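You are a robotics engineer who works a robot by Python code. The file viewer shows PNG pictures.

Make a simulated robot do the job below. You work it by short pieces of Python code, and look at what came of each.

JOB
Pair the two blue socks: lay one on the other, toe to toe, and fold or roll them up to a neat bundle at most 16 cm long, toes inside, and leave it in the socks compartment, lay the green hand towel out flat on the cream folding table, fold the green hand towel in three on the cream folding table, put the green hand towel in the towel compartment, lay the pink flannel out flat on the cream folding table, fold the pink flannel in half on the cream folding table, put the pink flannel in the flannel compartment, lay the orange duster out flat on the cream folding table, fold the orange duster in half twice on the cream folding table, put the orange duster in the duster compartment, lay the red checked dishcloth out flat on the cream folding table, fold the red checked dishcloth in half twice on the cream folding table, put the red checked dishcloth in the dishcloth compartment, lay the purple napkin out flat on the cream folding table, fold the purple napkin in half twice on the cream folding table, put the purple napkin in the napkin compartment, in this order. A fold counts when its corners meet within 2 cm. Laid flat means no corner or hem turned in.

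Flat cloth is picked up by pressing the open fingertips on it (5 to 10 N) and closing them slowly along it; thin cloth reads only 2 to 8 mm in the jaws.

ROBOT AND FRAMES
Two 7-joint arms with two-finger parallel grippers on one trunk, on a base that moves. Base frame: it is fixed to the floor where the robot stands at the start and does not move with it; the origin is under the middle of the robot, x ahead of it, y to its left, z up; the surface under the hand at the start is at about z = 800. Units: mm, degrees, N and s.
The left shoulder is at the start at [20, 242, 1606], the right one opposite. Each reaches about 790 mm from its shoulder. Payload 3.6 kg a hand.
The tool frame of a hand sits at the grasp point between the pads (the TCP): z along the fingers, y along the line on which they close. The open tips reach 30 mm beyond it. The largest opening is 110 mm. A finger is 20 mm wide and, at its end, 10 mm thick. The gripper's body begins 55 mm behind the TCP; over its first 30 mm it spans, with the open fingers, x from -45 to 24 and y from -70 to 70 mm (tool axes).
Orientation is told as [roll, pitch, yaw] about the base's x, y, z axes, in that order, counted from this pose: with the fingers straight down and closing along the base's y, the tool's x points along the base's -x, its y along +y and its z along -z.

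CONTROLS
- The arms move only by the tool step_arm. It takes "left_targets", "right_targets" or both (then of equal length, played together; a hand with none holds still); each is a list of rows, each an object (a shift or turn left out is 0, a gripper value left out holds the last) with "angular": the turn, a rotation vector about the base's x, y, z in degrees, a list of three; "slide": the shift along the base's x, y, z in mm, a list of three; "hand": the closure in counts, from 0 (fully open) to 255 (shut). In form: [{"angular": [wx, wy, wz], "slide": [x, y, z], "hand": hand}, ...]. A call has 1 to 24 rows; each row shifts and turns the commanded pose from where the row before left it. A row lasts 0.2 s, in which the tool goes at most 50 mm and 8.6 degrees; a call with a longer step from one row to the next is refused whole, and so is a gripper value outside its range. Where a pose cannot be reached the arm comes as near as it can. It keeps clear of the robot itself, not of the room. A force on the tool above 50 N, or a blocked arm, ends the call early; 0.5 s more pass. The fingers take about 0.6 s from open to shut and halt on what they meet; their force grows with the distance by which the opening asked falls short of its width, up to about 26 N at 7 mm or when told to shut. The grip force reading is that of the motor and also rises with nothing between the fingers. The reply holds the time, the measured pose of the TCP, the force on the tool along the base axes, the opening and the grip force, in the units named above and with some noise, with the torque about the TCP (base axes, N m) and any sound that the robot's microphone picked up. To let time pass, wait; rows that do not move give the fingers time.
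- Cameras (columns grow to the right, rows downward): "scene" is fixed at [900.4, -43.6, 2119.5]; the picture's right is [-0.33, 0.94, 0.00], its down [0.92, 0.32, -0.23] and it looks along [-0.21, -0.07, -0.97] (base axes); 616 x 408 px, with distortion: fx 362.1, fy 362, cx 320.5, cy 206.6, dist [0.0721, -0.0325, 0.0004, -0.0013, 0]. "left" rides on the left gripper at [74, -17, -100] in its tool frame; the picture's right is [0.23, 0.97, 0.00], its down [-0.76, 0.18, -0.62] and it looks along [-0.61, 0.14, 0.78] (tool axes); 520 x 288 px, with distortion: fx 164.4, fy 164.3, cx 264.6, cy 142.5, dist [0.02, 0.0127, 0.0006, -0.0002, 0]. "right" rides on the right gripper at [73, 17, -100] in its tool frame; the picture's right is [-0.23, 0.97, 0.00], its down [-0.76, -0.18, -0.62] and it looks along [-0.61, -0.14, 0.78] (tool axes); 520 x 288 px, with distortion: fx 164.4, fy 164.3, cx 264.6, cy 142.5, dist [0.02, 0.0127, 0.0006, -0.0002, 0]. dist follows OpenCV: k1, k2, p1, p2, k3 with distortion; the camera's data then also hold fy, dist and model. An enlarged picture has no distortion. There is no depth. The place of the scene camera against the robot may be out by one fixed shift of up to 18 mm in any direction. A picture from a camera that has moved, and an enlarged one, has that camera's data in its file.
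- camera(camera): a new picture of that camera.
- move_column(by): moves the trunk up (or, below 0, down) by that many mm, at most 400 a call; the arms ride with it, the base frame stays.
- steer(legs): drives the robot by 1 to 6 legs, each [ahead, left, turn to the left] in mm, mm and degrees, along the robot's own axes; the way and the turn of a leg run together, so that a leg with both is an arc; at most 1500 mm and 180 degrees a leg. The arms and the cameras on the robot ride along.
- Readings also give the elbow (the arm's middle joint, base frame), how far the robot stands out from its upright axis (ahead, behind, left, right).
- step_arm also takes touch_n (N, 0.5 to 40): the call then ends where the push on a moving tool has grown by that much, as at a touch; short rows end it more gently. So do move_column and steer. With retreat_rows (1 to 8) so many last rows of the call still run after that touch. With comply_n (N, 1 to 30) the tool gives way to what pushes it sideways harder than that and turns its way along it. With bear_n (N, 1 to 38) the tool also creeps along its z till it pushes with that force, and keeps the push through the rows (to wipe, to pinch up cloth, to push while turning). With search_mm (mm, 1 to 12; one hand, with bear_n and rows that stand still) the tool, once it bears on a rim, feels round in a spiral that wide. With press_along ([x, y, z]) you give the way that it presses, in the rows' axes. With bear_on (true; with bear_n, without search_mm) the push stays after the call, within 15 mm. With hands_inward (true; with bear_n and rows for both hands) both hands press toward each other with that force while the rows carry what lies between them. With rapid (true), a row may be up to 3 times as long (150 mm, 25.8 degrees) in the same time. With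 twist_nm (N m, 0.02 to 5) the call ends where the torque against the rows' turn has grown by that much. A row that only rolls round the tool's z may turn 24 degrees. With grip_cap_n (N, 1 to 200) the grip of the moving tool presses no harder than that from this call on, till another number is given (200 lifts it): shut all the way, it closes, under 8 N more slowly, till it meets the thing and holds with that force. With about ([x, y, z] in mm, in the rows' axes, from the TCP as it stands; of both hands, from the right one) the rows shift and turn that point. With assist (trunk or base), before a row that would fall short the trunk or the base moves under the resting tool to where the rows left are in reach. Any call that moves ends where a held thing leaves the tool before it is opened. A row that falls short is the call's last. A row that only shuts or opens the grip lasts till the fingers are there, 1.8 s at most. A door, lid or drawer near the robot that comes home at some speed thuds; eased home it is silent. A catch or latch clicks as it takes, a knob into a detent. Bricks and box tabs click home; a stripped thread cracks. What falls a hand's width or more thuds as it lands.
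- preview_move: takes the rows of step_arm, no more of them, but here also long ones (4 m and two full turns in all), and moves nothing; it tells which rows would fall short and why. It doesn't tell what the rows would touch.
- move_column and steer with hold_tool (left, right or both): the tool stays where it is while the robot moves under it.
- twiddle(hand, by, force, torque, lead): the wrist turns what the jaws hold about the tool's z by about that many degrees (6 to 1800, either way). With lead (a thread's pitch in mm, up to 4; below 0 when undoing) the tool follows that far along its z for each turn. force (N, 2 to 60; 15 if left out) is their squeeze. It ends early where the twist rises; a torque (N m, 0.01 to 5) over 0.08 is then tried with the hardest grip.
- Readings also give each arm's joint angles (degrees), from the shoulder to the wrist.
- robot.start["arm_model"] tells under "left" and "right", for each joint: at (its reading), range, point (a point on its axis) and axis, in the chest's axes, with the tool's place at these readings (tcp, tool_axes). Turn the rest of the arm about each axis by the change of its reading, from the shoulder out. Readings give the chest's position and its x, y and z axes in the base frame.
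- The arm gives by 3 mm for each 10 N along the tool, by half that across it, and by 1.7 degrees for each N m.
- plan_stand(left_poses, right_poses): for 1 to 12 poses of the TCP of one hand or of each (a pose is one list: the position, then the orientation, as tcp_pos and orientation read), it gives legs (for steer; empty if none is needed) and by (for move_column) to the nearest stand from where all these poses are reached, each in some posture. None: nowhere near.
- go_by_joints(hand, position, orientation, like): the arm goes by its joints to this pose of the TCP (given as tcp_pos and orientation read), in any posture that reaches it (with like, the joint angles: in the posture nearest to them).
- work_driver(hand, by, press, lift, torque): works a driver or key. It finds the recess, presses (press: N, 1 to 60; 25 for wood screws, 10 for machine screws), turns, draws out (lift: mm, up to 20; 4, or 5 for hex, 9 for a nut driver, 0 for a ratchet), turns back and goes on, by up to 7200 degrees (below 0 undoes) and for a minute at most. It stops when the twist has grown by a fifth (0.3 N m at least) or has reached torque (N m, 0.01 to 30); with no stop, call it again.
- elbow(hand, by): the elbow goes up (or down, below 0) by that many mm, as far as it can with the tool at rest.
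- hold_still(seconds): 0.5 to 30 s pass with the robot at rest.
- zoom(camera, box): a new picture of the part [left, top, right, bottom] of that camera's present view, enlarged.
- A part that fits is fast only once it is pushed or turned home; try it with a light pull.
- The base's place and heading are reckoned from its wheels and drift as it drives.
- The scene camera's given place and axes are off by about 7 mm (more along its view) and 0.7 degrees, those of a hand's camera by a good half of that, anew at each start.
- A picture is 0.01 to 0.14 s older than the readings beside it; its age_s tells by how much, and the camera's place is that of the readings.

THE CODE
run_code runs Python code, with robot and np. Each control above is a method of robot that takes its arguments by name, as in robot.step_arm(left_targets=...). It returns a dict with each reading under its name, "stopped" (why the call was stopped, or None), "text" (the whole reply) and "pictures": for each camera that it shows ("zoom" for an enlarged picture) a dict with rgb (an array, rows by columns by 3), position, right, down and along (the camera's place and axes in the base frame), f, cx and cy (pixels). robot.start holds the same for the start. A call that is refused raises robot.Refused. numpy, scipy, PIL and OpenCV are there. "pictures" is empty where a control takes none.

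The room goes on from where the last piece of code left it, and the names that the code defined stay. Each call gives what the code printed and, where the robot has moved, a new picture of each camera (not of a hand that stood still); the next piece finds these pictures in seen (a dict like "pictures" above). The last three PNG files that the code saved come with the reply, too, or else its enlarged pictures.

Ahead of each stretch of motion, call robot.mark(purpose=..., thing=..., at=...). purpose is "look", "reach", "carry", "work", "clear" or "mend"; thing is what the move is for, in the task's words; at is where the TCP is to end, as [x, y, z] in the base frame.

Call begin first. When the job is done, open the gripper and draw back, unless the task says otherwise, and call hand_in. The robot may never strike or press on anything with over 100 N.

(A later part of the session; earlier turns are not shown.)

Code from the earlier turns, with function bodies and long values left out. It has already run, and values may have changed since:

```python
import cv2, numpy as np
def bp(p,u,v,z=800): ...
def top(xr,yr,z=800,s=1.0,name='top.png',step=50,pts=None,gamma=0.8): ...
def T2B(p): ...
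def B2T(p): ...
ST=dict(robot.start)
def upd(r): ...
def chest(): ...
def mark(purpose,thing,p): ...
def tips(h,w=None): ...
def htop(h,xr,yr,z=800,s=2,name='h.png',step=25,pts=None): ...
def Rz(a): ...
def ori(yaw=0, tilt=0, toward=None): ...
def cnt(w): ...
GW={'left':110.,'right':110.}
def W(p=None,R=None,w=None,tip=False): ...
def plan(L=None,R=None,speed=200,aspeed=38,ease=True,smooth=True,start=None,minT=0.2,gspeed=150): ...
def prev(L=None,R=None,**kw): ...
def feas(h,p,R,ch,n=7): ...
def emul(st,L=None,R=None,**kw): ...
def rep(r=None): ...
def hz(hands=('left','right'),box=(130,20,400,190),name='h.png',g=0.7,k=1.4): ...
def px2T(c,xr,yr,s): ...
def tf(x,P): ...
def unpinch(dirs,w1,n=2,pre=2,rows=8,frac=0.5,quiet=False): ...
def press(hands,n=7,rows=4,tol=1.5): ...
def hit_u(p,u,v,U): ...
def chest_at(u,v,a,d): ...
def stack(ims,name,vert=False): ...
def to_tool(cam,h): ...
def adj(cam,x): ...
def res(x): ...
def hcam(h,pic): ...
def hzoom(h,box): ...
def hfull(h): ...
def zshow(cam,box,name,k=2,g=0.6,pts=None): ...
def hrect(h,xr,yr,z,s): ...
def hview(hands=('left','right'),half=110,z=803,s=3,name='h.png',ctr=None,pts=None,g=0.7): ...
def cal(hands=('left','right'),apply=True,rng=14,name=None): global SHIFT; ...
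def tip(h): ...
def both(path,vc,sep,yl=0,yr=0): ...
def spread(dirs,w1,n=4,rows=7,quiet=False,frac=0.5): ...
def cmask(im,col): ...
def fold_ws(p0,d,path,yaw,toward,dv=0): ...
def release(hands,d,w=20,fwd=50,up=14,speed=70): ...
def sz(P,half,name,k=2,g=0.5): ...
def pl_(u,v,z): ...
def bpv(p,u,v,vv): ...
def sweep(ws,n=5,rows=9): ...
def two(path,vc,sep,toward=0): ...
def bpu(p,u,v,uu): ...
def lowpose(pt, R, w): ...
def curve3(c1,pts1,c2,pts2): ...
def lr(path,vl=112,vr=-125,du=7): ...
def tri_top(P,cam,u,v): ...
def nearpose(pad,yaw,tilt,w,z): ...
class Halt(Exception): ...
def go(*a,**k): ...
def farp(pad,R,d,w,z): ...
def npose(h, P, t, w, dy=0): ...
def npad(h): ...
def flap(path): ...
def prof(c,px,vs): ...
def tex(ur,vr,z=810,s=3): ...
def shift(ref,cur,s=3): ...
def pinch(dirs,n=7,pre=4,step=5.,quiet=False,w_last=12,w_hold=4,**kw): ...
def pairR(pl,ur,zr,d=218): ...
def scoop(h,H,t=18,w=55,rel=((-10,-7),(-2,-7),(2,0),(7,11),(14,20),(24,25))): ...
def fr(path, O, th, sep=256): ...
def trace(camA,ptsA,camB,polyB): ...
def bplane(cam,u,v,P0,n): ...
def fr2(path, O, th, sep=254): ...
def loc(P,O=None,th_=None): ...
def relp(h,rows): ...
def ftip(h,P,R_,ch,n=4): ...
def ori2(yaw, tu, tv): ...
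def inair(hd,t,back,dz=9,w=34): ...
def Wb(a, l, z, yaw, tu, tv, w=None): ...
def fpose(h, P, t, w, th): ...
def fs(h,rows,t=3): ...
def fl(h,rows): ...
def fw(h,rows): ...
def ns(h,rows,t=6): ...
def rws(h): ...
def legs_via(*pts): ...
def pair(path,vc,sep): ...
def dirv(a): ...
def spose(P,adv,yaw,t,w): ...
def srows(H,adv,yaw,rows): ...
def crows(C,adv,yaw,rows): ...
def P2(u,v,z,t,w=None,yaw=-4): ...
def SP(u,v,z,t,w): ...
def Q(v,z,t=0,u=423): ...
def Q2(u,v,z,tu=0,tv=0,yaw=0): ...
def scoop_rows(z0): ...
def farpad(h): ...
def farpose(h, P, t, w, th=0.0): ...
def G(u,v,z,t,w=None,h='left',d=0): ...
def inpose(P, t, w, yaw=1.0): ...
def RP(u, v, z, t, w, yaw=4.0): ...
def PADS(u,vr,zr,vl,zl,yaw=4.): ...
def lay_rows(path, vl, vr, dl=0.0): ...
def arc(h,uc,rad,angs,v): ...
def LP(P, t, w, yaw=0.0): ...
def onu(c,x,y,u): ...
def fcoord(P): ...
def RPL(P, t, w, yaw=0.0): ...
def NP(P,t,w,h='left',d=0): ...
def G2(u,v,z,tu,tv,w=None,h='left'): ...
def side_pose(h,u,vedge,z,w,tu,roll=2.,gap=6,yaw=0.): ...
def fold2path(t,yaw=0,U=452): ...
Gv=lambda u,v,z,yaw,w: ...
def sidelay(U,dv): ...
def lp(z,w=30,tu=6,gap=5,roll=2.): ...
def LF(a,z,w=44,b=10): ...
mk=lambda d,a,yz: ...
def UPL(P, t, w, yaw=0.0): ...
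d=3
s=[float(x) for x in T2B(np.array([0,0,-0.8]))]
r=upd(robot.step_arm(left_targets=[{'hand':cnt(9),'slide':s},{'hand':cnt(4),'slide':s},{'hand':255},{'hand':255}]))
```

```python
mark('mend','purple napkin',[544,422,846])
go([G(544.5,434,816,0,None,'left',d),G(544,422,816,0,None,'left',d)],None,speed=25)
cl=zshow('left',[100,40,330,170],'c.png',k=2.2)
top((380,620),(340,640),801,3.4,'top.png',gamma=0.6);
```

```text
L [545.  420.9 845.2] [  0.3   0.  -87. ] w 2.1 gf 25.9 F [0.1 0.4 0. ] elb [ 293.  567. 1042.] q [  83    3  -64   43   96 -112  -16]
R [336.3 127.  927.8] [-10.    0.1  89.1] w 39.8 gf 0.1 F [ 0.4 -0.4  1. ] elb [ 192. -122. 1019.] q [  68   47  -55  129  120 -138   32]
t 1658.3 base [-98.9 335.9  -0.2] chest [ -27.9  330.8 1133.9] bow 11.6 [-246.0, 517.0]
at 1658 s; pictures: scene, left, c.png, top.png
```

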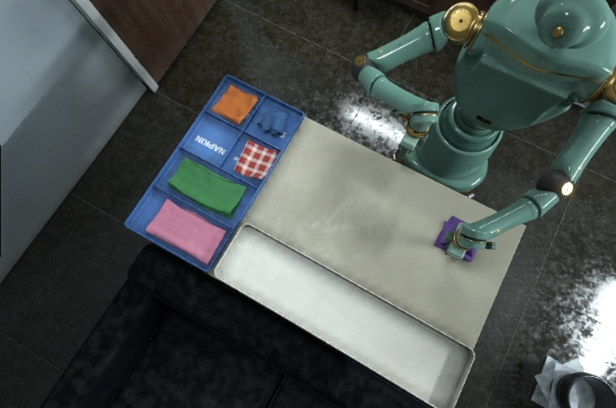

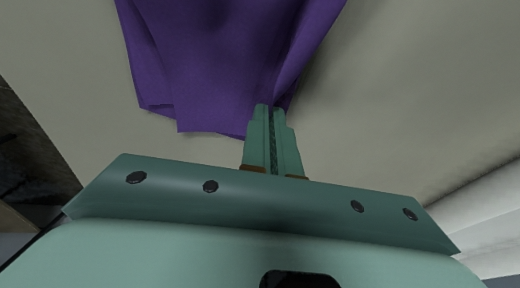

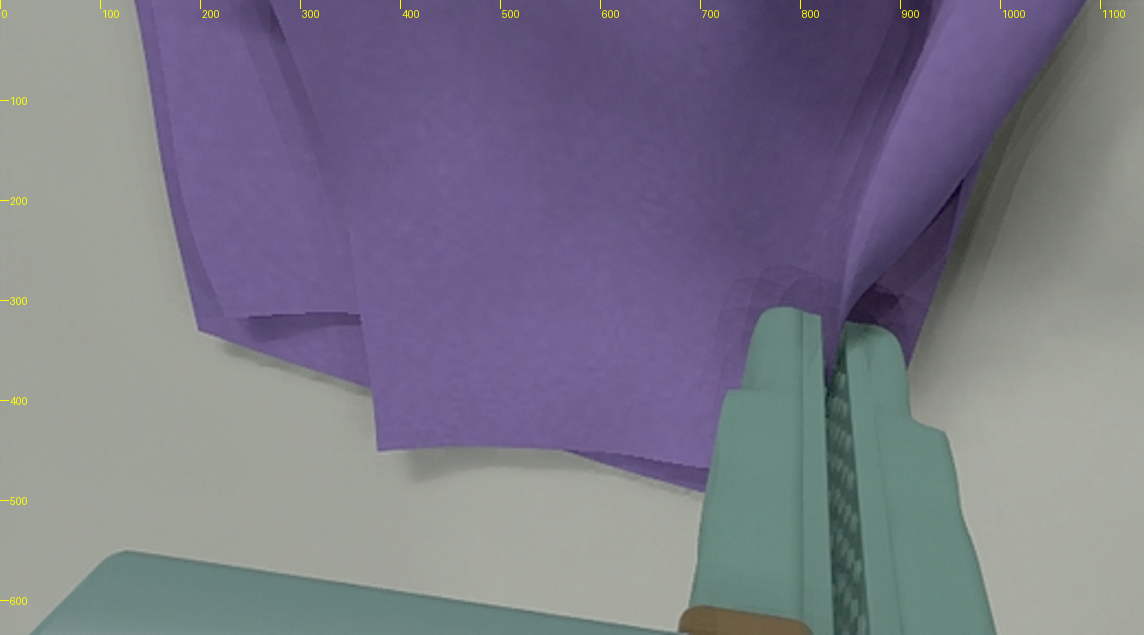

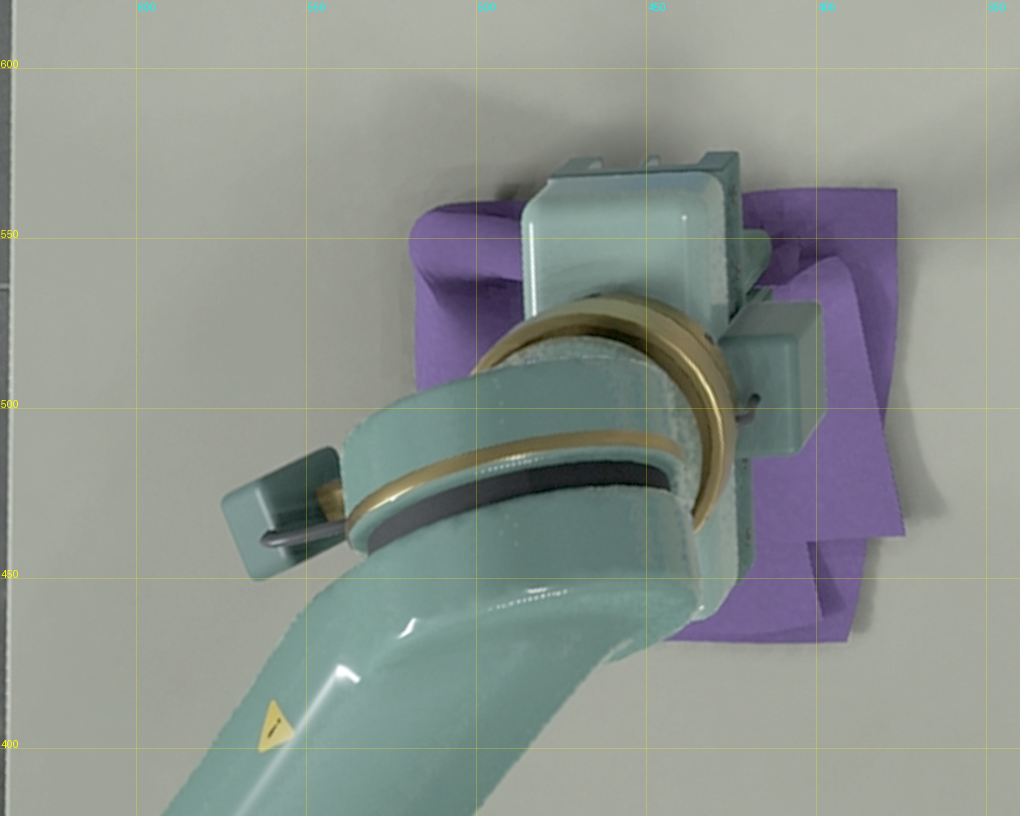

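```python
mark('mend','purple napkin',[540,430,890])
go([G(545,422,813,0,10,'left',d),G(549,422,813,0,34,'left',d)],None,speed=25,gspeed=40,quiet=True)
go([G(549,423,830,0,36,'left',d),G(525,440,868,0,40,'left',d)],None,speed=[60,110])
cl=zshow('left',[130,0,400,170],'c.png',k=2.2)
top((380,620),(320,620),801,3.4,'top.png',gamma=0.6);
```

```text
L [524.2 440.2 899.1] [  0.1  -0.3 -87. ] w 40.3 gf 0.0 F [ 0.9  0.3 -0.2] elb [ 294.  608. 1047.] q [  84   12  -63   60  107 -125   -2]
R [336.3 127.1 927.8] [-10.    0.1  89.1] w 39.8 gf 0.1 F [ 0.1  0.5 -0.2] elb [ 192. -122. 1019.] q [  68   47  -55  129  120 -138   32]
t 1661.5 base [-98.9 335.9  -0.3] chest [ -27.8  330.9 1133.9] bow 11.6 [-246.0, 517.0]
at 1662 s; pictures: scene, left, c.png, top.png
```

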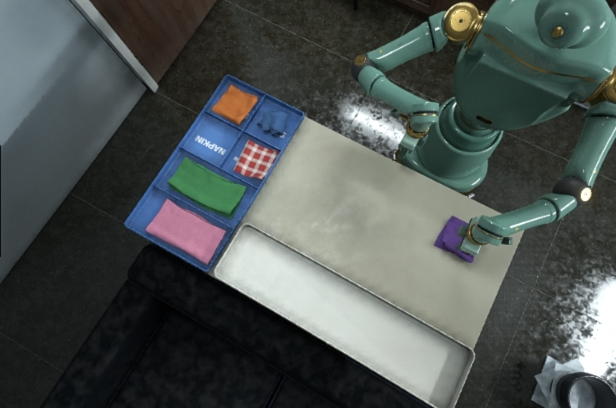

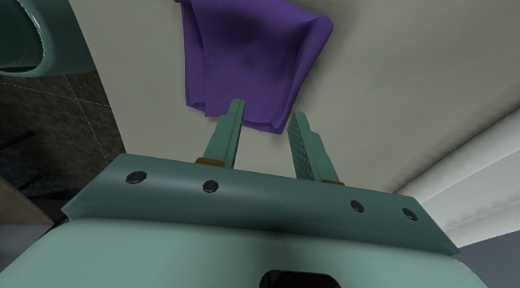

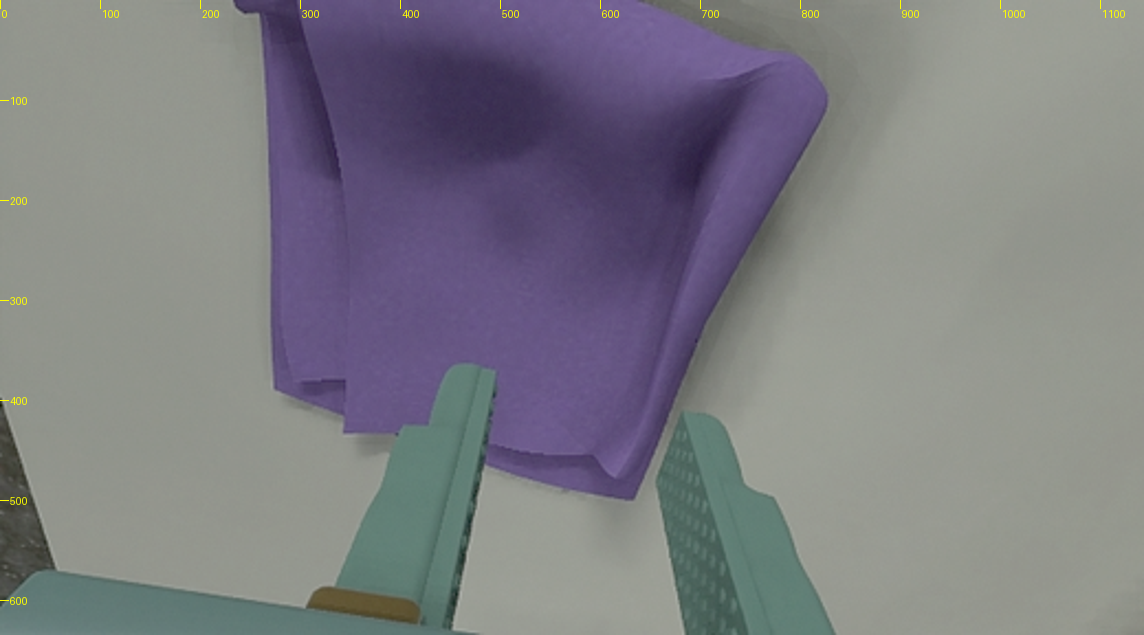

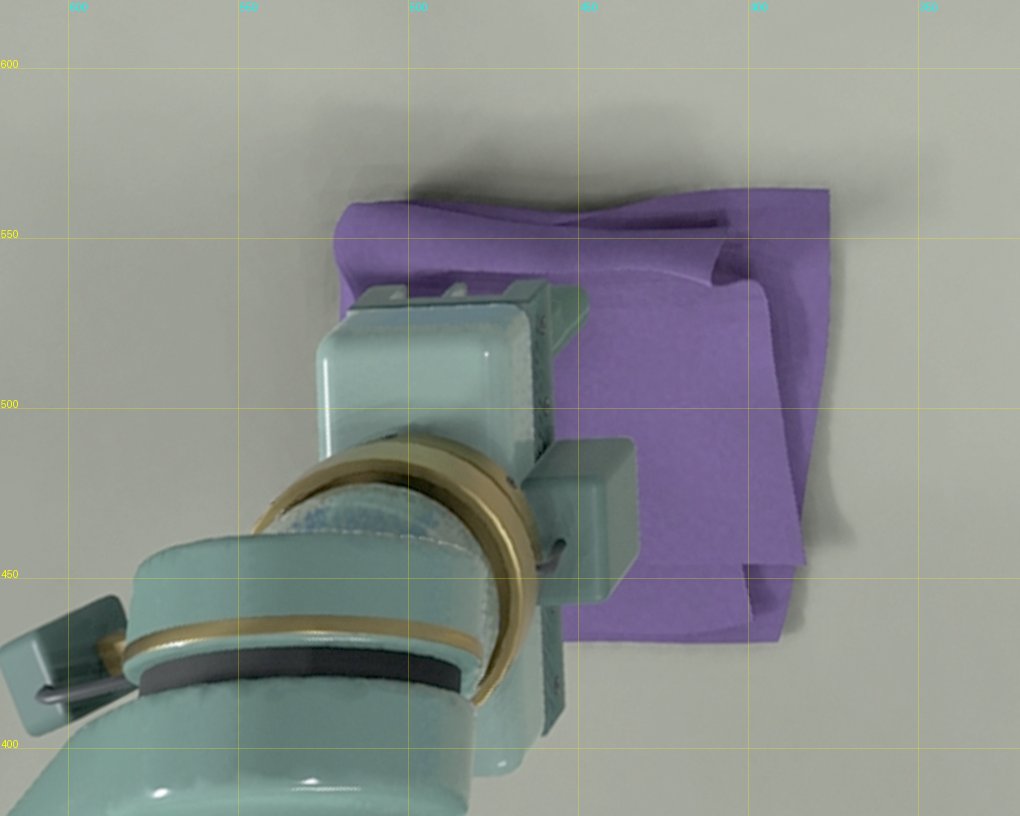

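```python
print(cl['position'])
print('loop',tri_top([548,521,801],cl,805,62),tri_top([560,515,801],cl,828,98))
print('outer corner',tri_top([454,383,801],cl,344,433),'bottom',tri_top([431,391,801],cl,274,389),'far bottom',tri_top([564,376,801],cl,634,499),'rim end',tri_top([537,410,801],cl,615,477))
c2=zshow('left',[270,0,350,60],'c.png',k=2,g=0.5)
cs=sz([545,490,815],12,'a.png',g=0.6)
cs2=sz([535,410,815],12,'b.png',g=0.6)
```

```text
[501.6 509.5 994.5]
loop (array([553.7, 516.8, 819.5]), 1.9) (array([564.1, 512.5, 814. ]), 1.8)
outer corner (array([456.3, 382.3, 804.2]), 1.1) bottom (array([432. , 391. , 800.8]), 1.0) far bottom (array([564.6, 377.8, 797. ]), 1.9) rim end (array([545.9, 404.6, 827.4]), 1.8)
at 1662 s; pictures: c.png, a.png, b.png
```

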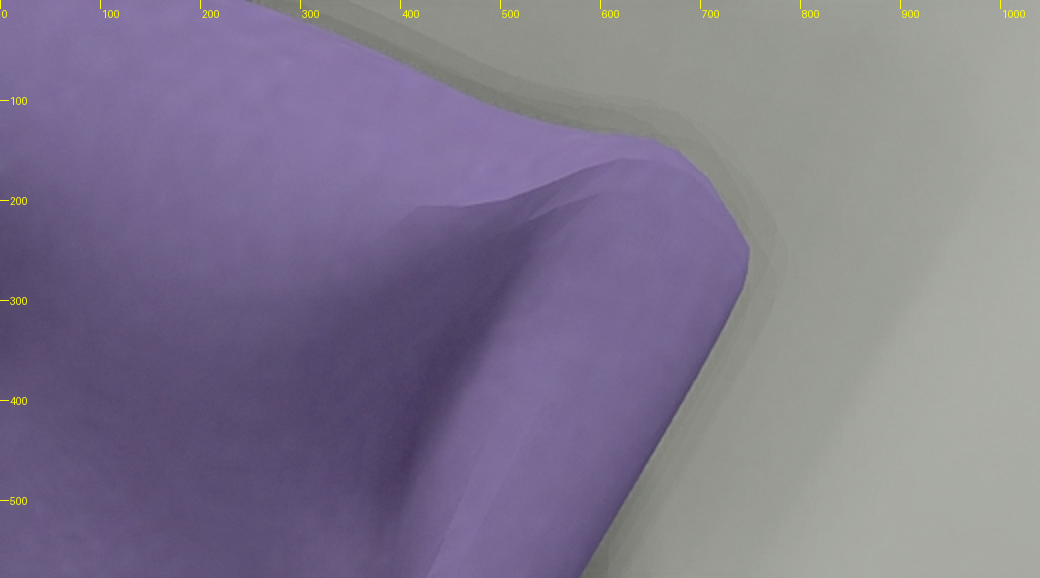

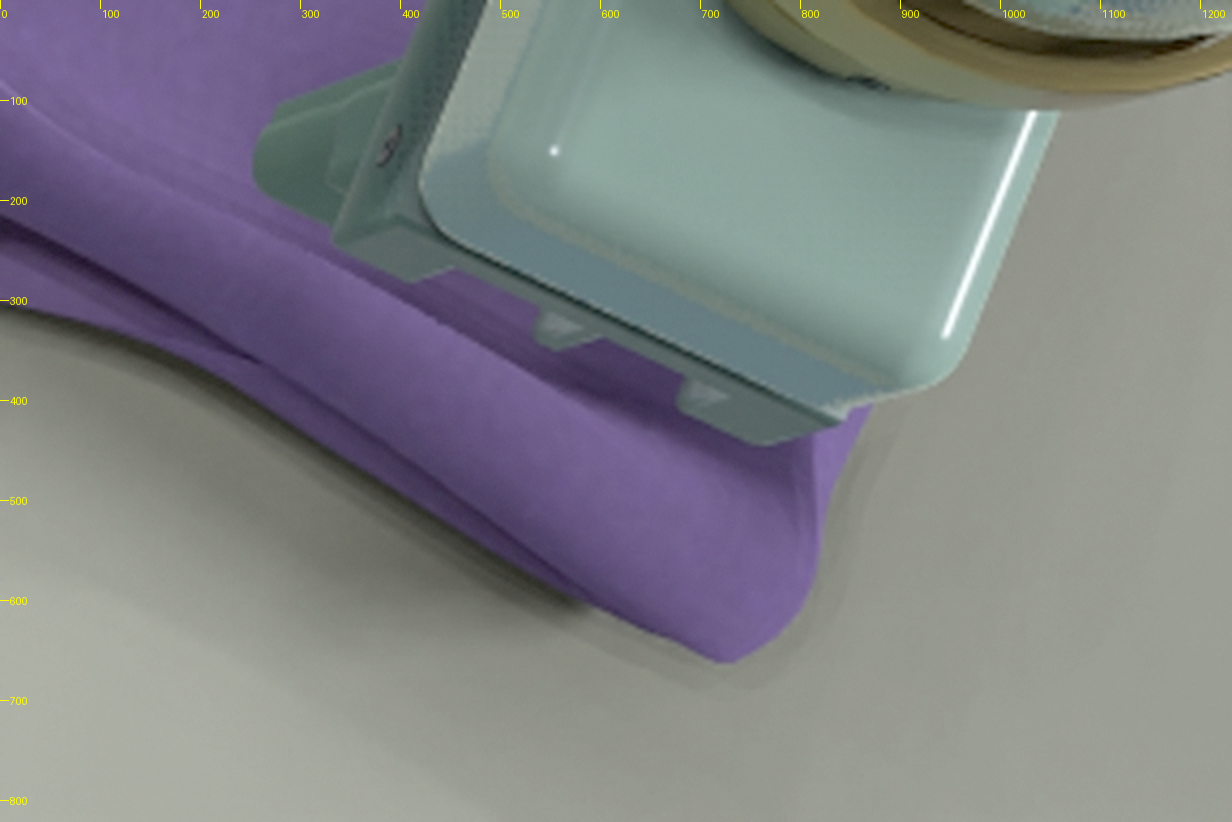

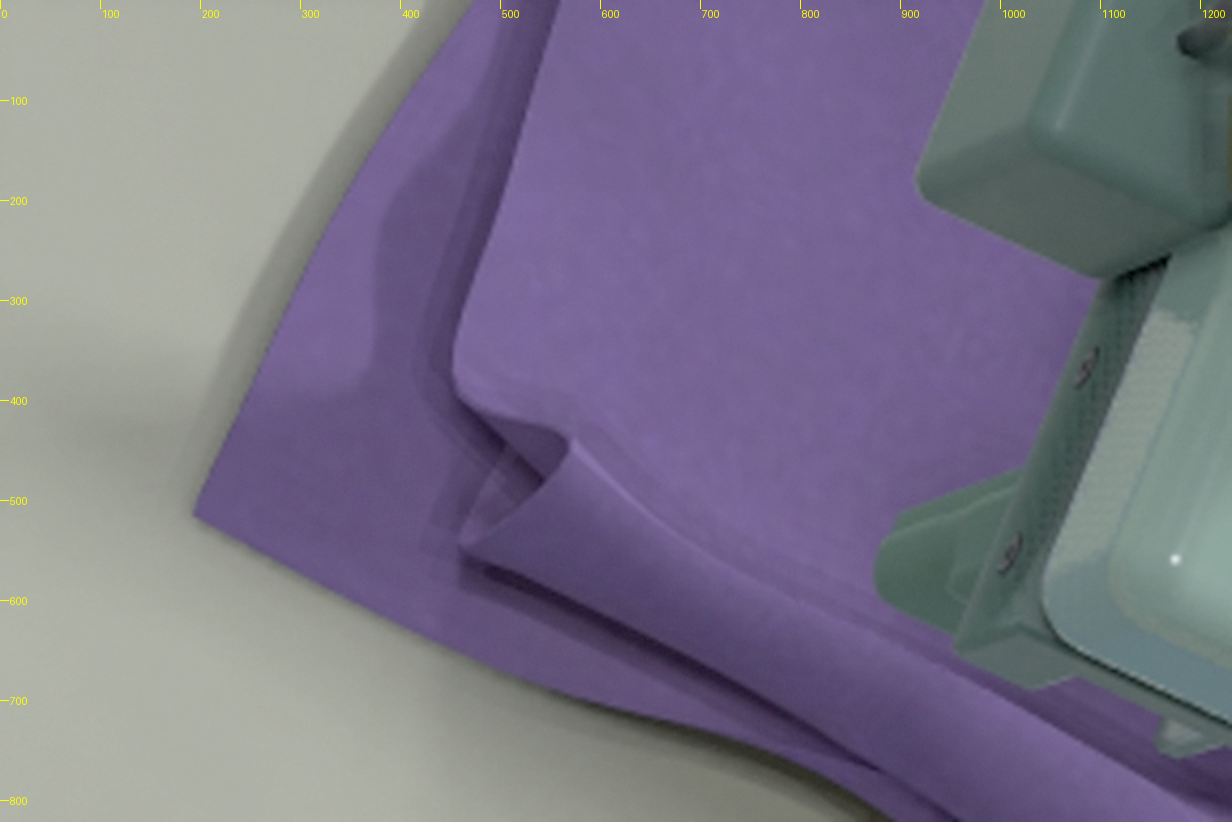

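```python
d=0
L=[G(545,495,858,4,12,'left',d),G(554,511,840,6,3,'left',d),G(555,511,826,6,3,'left',d)]
L2=[G(555,502,820,6,3,'left',d),G(555,494,815,6,3,'left',d)]
print(prev(L+L2+[G(555,485,804,6,3,'left',d)],None)[1][:200])
mark('mend','purple napkin',L2[-1][0])
go(L,None,speed=[130,90,50],quiet=True)
go(L2,None,speed=20)
cl=zshow('left',[150,30,380,170],'c.png',k=2.2)
top((380,620),(320,620),801,3.4,'top.png',gamma=0.6);
```

```text
every row is in reach
L [552.1 494.2 847.4] [  6.    0.  -90.2] w 2.1 gf 0.1 F [ 0.5 -0.7  0.3] elb [ 279.  636. 1019.] q [  78   16  -60   58   91 -111  -20]
R [336.3 127.2 927.9] [-10.    0.1  89.1] w 39.8 gf 0.1 F [-0.8  0.3 -0.6] elb [ 192. -122. 1019.] q [  68   47  -55  129  120 -138   32]
t 1664.9 base [-98.9 335.9  -0.2] chest [ -27.8  330.9 1133.9] bow 11.6 [-246.0, 517.0]
at 1665 s; pictures: scene, left, c.png, top.png
```

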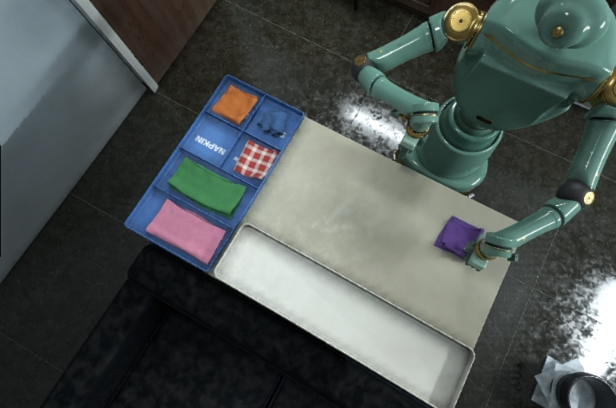

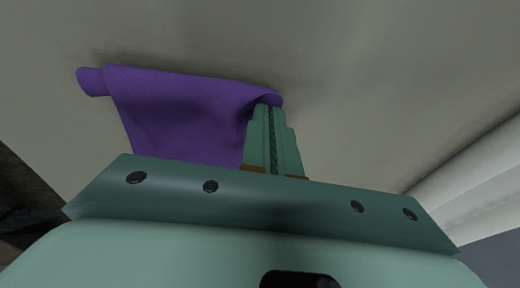

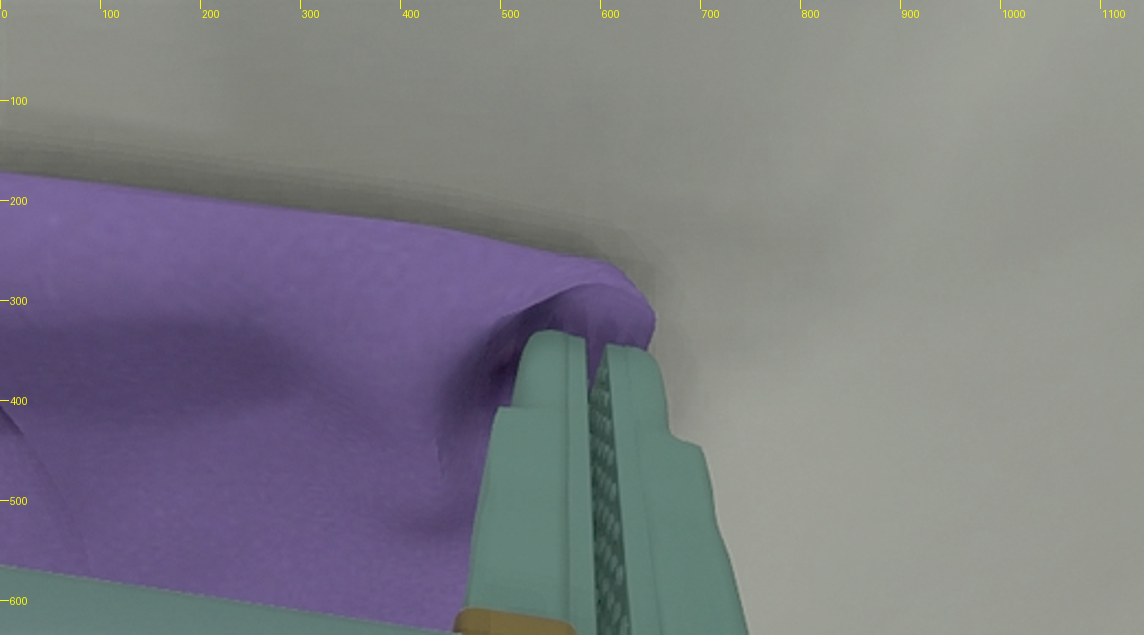

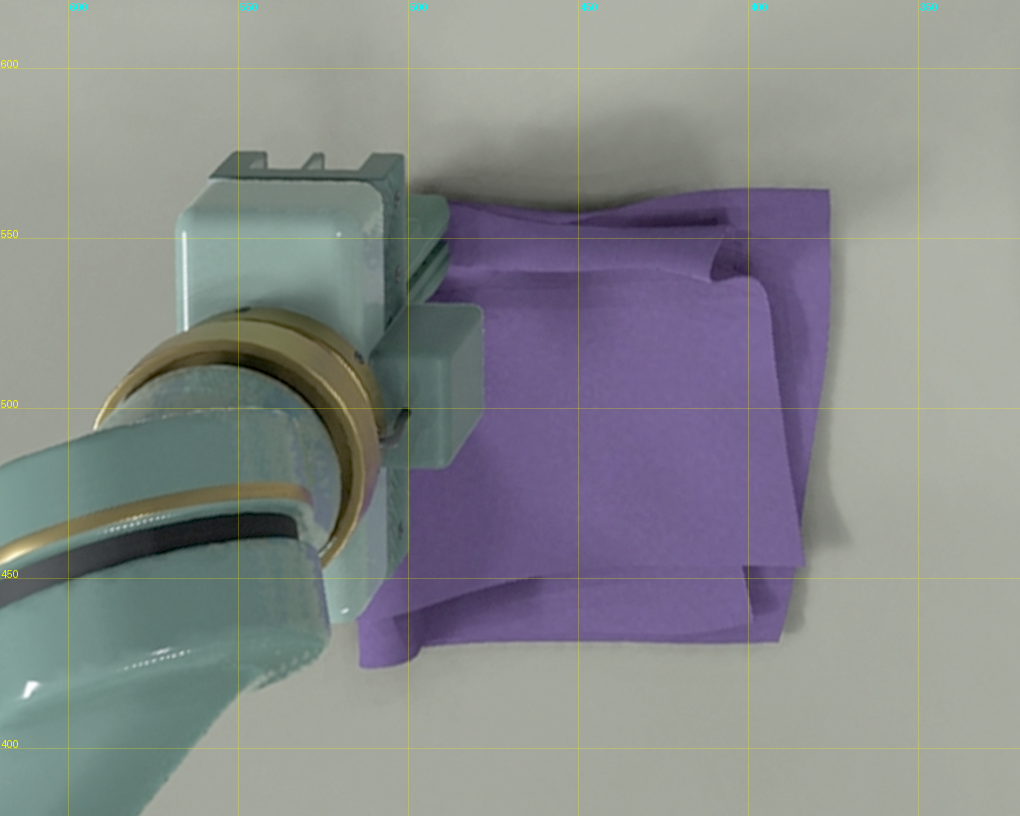

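```python
L2=[G(555,506,819,6,3,'left',d),G(555,506,813,6,3,'left',d),G(555,498,810.5,6,3,'left',d),G(555,490,809,6,3,'left',d)]
mark('mend','purple napkin',L2[-1][0])
go(L2,None,speed=[35,20,20,20])
print(tip('left'))
cl=zshow('left',[150,30,380,170],'c.png',k=2.2)
top((380,620),(320,620),801,3.4,'top.png',gamma=0.6);
```

```text
L [552.5 489.6 838.2] [  6.    0.  -90.2] w 2.1 gf 0.1 F [-0.   0.1  0.3] elb [ 278.  631. 1020.] q [  78   15  -60   57   90 -109  -21]
R [336.4 127.1 927.8] [-10.    0.1  89.1] w 39.8 gf 0.0 F [ 0.3 -0.1 -0.8] elb [ 192. -122. 1019.] q [  68   47  -55  129  120 -138   32]
t 1667.0 base [-98.9 335.9  -0.2] chest [ -27.8  330.8 1133.9] bow 11.6 [-246.0, 517.0]
[555.6 489.6 808.4]
at 1667 s; pictures: scene, left, c.png, top.png
```

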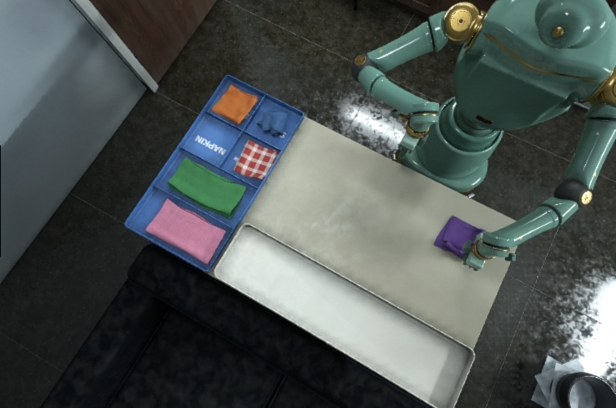

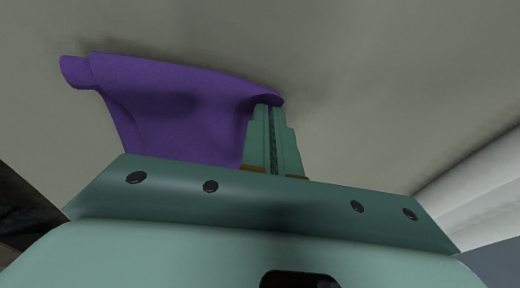

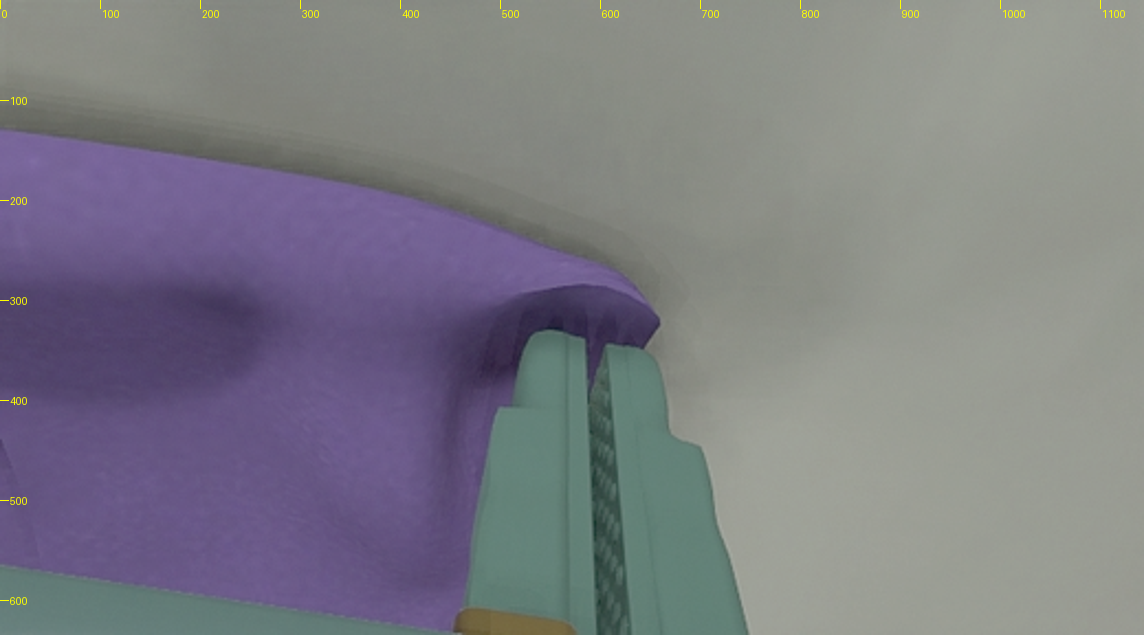

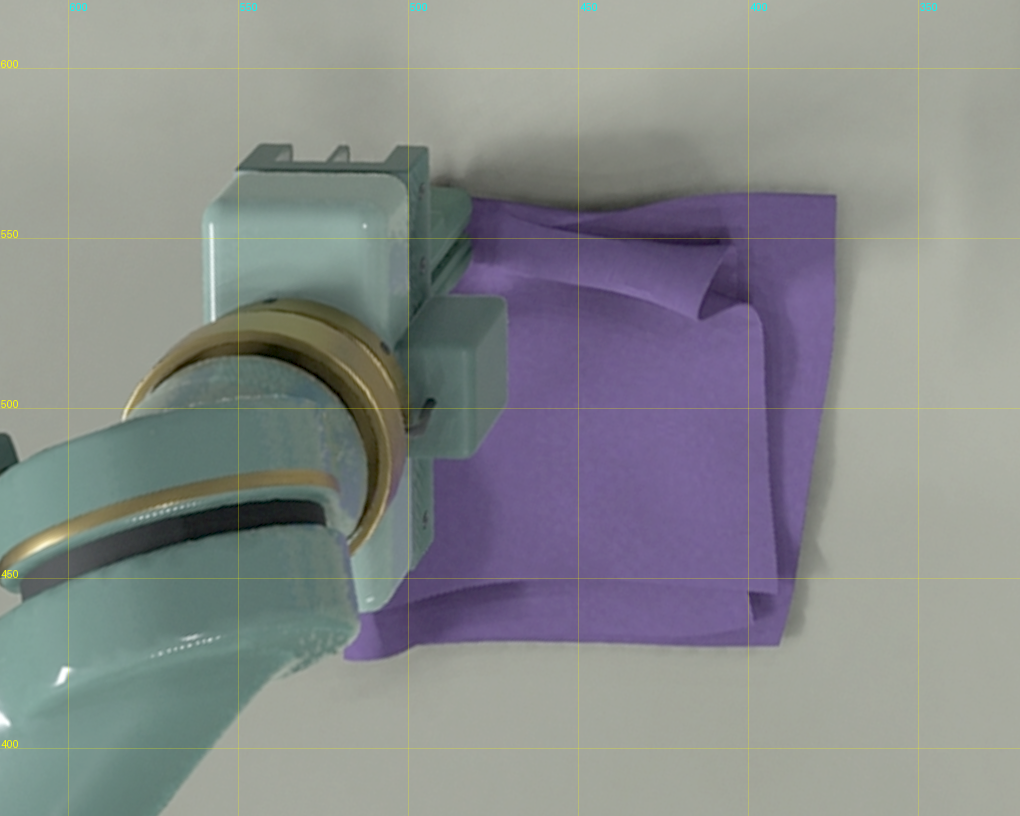

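```python
p=tip('left')
L=[G(p[0],p[1],830,6,3,'left',0),W([552,478,850],ori(-42,4,45),50,tip=True),RPL([563,421,838],4.5,100,6)]
print(prev(L+[RPL([563,421,803],4.5,100,6),RPL([563,421,803],4.5,60,6)],None)[1][:300])
mark('mend','purple napkin',L[-1][0])
go(L,None,speed=[60,120,120])
print(tips('left').mean(1))
cl=zshow('left',[140,20,400,170],'c.png',k=2.2)
top((380,620),(320,620),801,3.4,'top.png',gamma=0.6);
```

```text
every row is in reach
L [557.4 468.5 870.2] [4.8 0.  6.4] w 99.7 gf 0.1 F [ 0.6 -0.5  0.2] elb [ 295.  577. 1059.] q [  86    6  -64   40   98 -118   76]
R [336.3 127.2 927.8] [-10.    0.1  89.1] w 39.8 gf 0.0 F [ 0.4 -0.4  0.5] elb [ 192. -122. 1019.] q [  68   47  -55  129  120 -138   32]
t 1671.0 base [-98.9 335.9  -0.3] chest [ -27.8  330.9 1133.9] bow 11.6 [-246.0, 517.0]
[[563.2 416.6 835.7]
 [551.1 525.3 844.9]]
at 1671 s; pictures: scene, left, c.png, top.png
```

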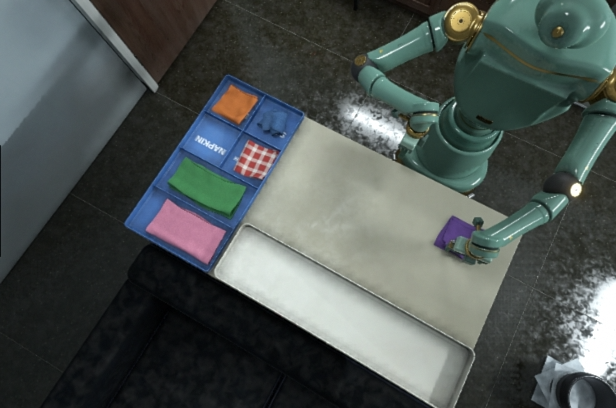

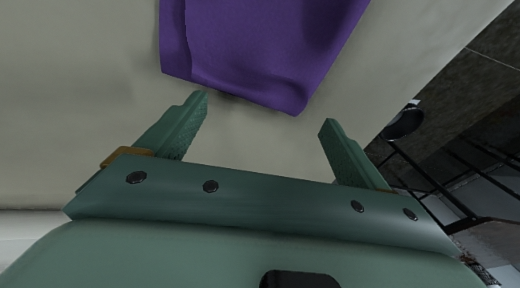

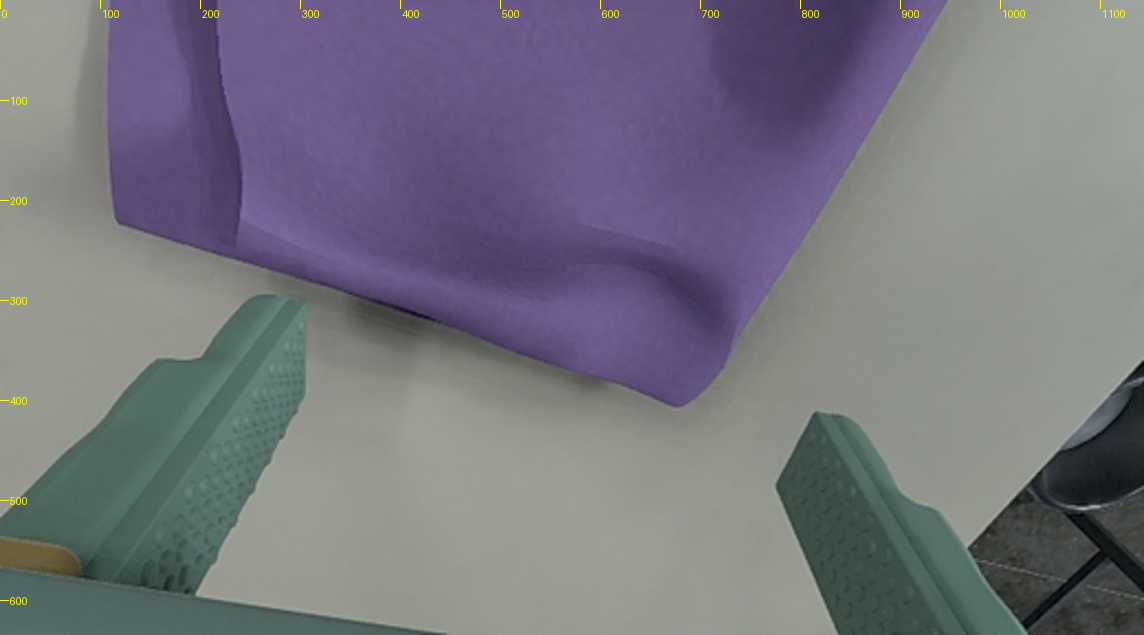

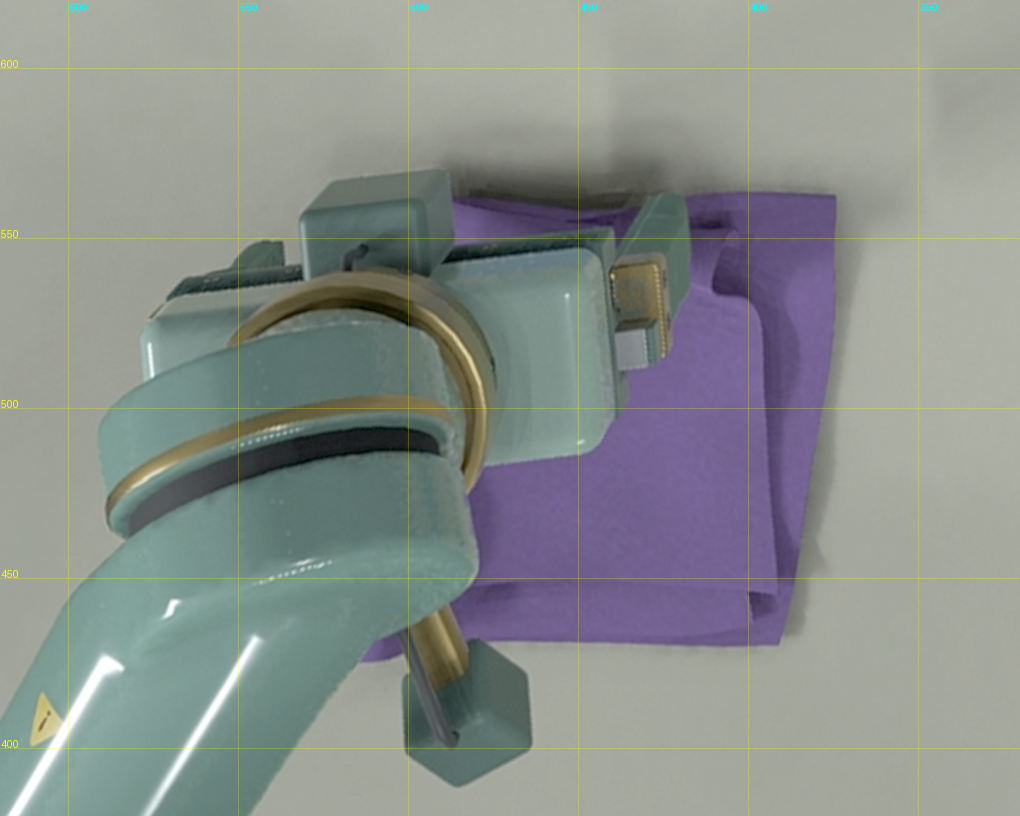

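```python
print('far bottom',tri_top([562,374,801],cl,117,222),bp(cl,117,222,803).round(1))
for p in [(200,246),(300,276),(400,310)]: print(p,bp(cl,*p,803).round(1))
for z in (808,814,820): print(z,'top end',bp(cl,237,245,z).round(1),'apex',bp(cl,680,406,z).round(1),bp(cl,725,368,z).round(1),bp(cl,745,320,z).round(1))
c2=zshow('left',[150,55,240,110],'c.png',k=2,g=0.5)
cs2=sz([550,415,812],9,'b.png',g=0.6)
```

```text
far bottom (array([562.8, 375.3, 800.3]), 1.5) [562.6 377.4 803. ]
(200, 246) [562.6 393.6 803. ]
(300, 276) [562.8 414.6 803. ]
(400, 310) [564.  437.3 803. ]
808 top end [557.9 402.1 808. ] apex [566. 511. 808.] [552.7 517.2 808. ] [539.9 515.7 808. ]
814 top end [555.3 403.3 814. ] apex [563.1 508.1 814. ] [550.4 514.  814. ] [538.  512.6 814. ]
820 top end [552.8 404.6 820. ] apex [560.3 505.2 820. ] [548.  510.9 820. ] [536.2 509.5 820. ]
at 1671 s; pictures: c.png, b.png
```

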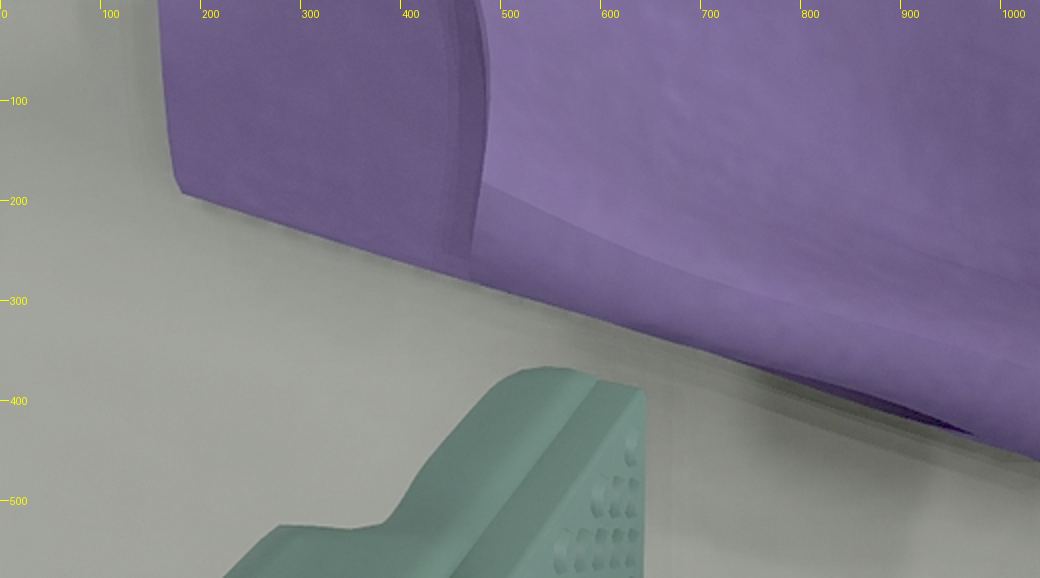

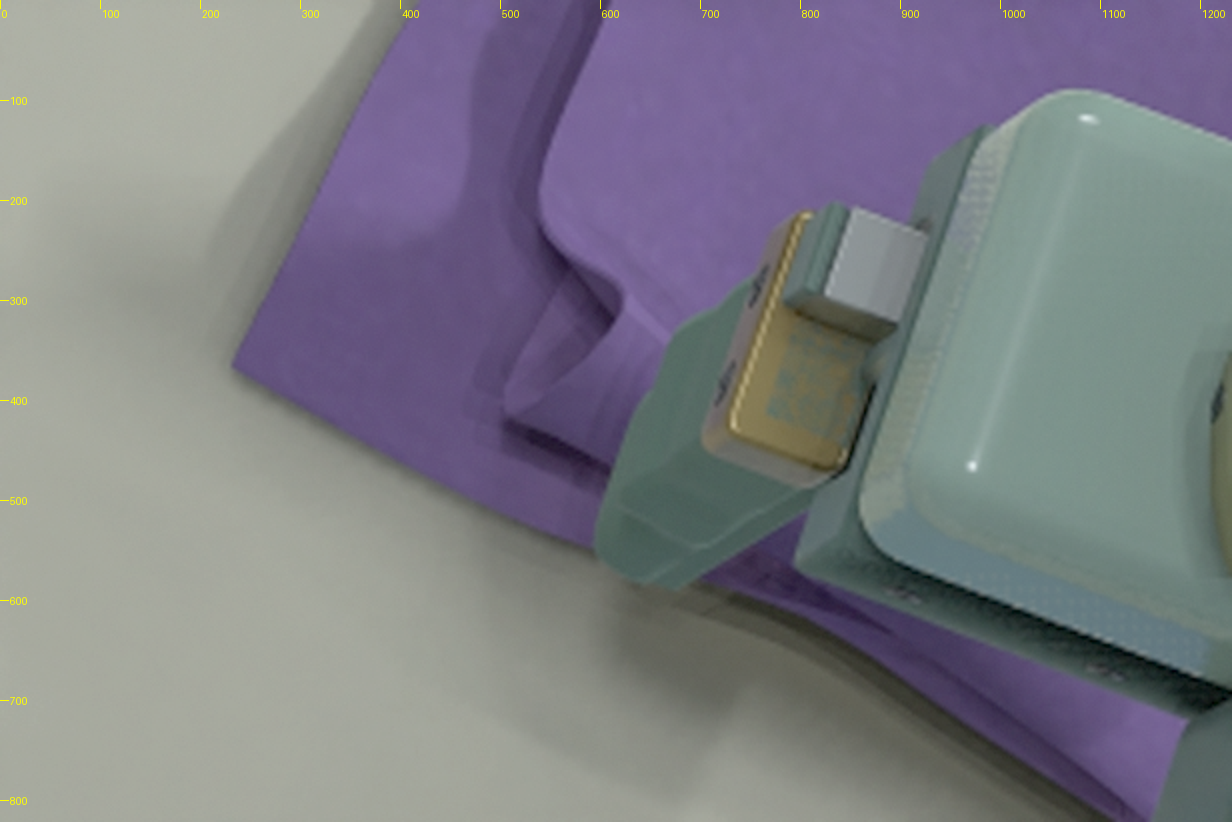

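```python
L=[RPL([568,420,820],4.5,100,6),RPL([567,420,809],4.5,100,6),RPL([563,420,805.5],4.5,100,6)]
mark('mend','purple napkin',L[-1][0])
go(L,None,speed=[70,40,20],quiet=True)
r=press(['left'],n=5,rows=4,tol=0.5);print(B2T(ST['left_contact_force']),tips('left').mean(1))
c1=zshow('left',[140,20,400,170],'b.png',k=2.2)
e=dirv(96)
def squeeze(w1,rows=6,n=5):
    w0=ST['left_grip_width'];s=T2B(-e*(w0-w1)/2/rows)
    r=upd(robot.step_arm(left_targets=[{'hand':cnt(w0+(w1-w0)*(i+1)/rows),'slide':[float(x) for x in s]} for i in range(rows)],bear_n=n));GW['left']=w1;return r
rep(squeeze(78));print(tips('left').mean(1))
cl=zshow('left',[140,20,400,170],'c.png',k=2.2)
top((380,620),(320,620),801,3.4,'top.png',gamma=0.6);
```

```text
[-0.3 -0.9  3.9] [[562.2 414.8 801. ]
 [551.3 523.7 808.7]]
L [558.2 457.7 834.4] [3.8 0.1 5.7] w 76.7 gf 0.1 F [ 0.6 -0.1  3.4] elb [ 295.  558. 1046.] q [  84    2  -64   34   92 -110   70]
R [336.1 127.2 927.8] [-10.    0.1  89.1] w 39.8 gf 0.1 F [-0.9  0.2 -0.8] elb [ 191. -123. 1020.] q [  68   47  -55  129  120 -138   32]
t 1675.0 base [-98.9 335.9  -0.2] chest [ -28.1  330.8 1133.9] bow 11.6 [-246.0, 517.0]
[[562.3 416.6 801.6]
 [553.7 502.7 807.3]]
at 1675 s; pictures: scene, left, b.png, c.png, top.png
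```

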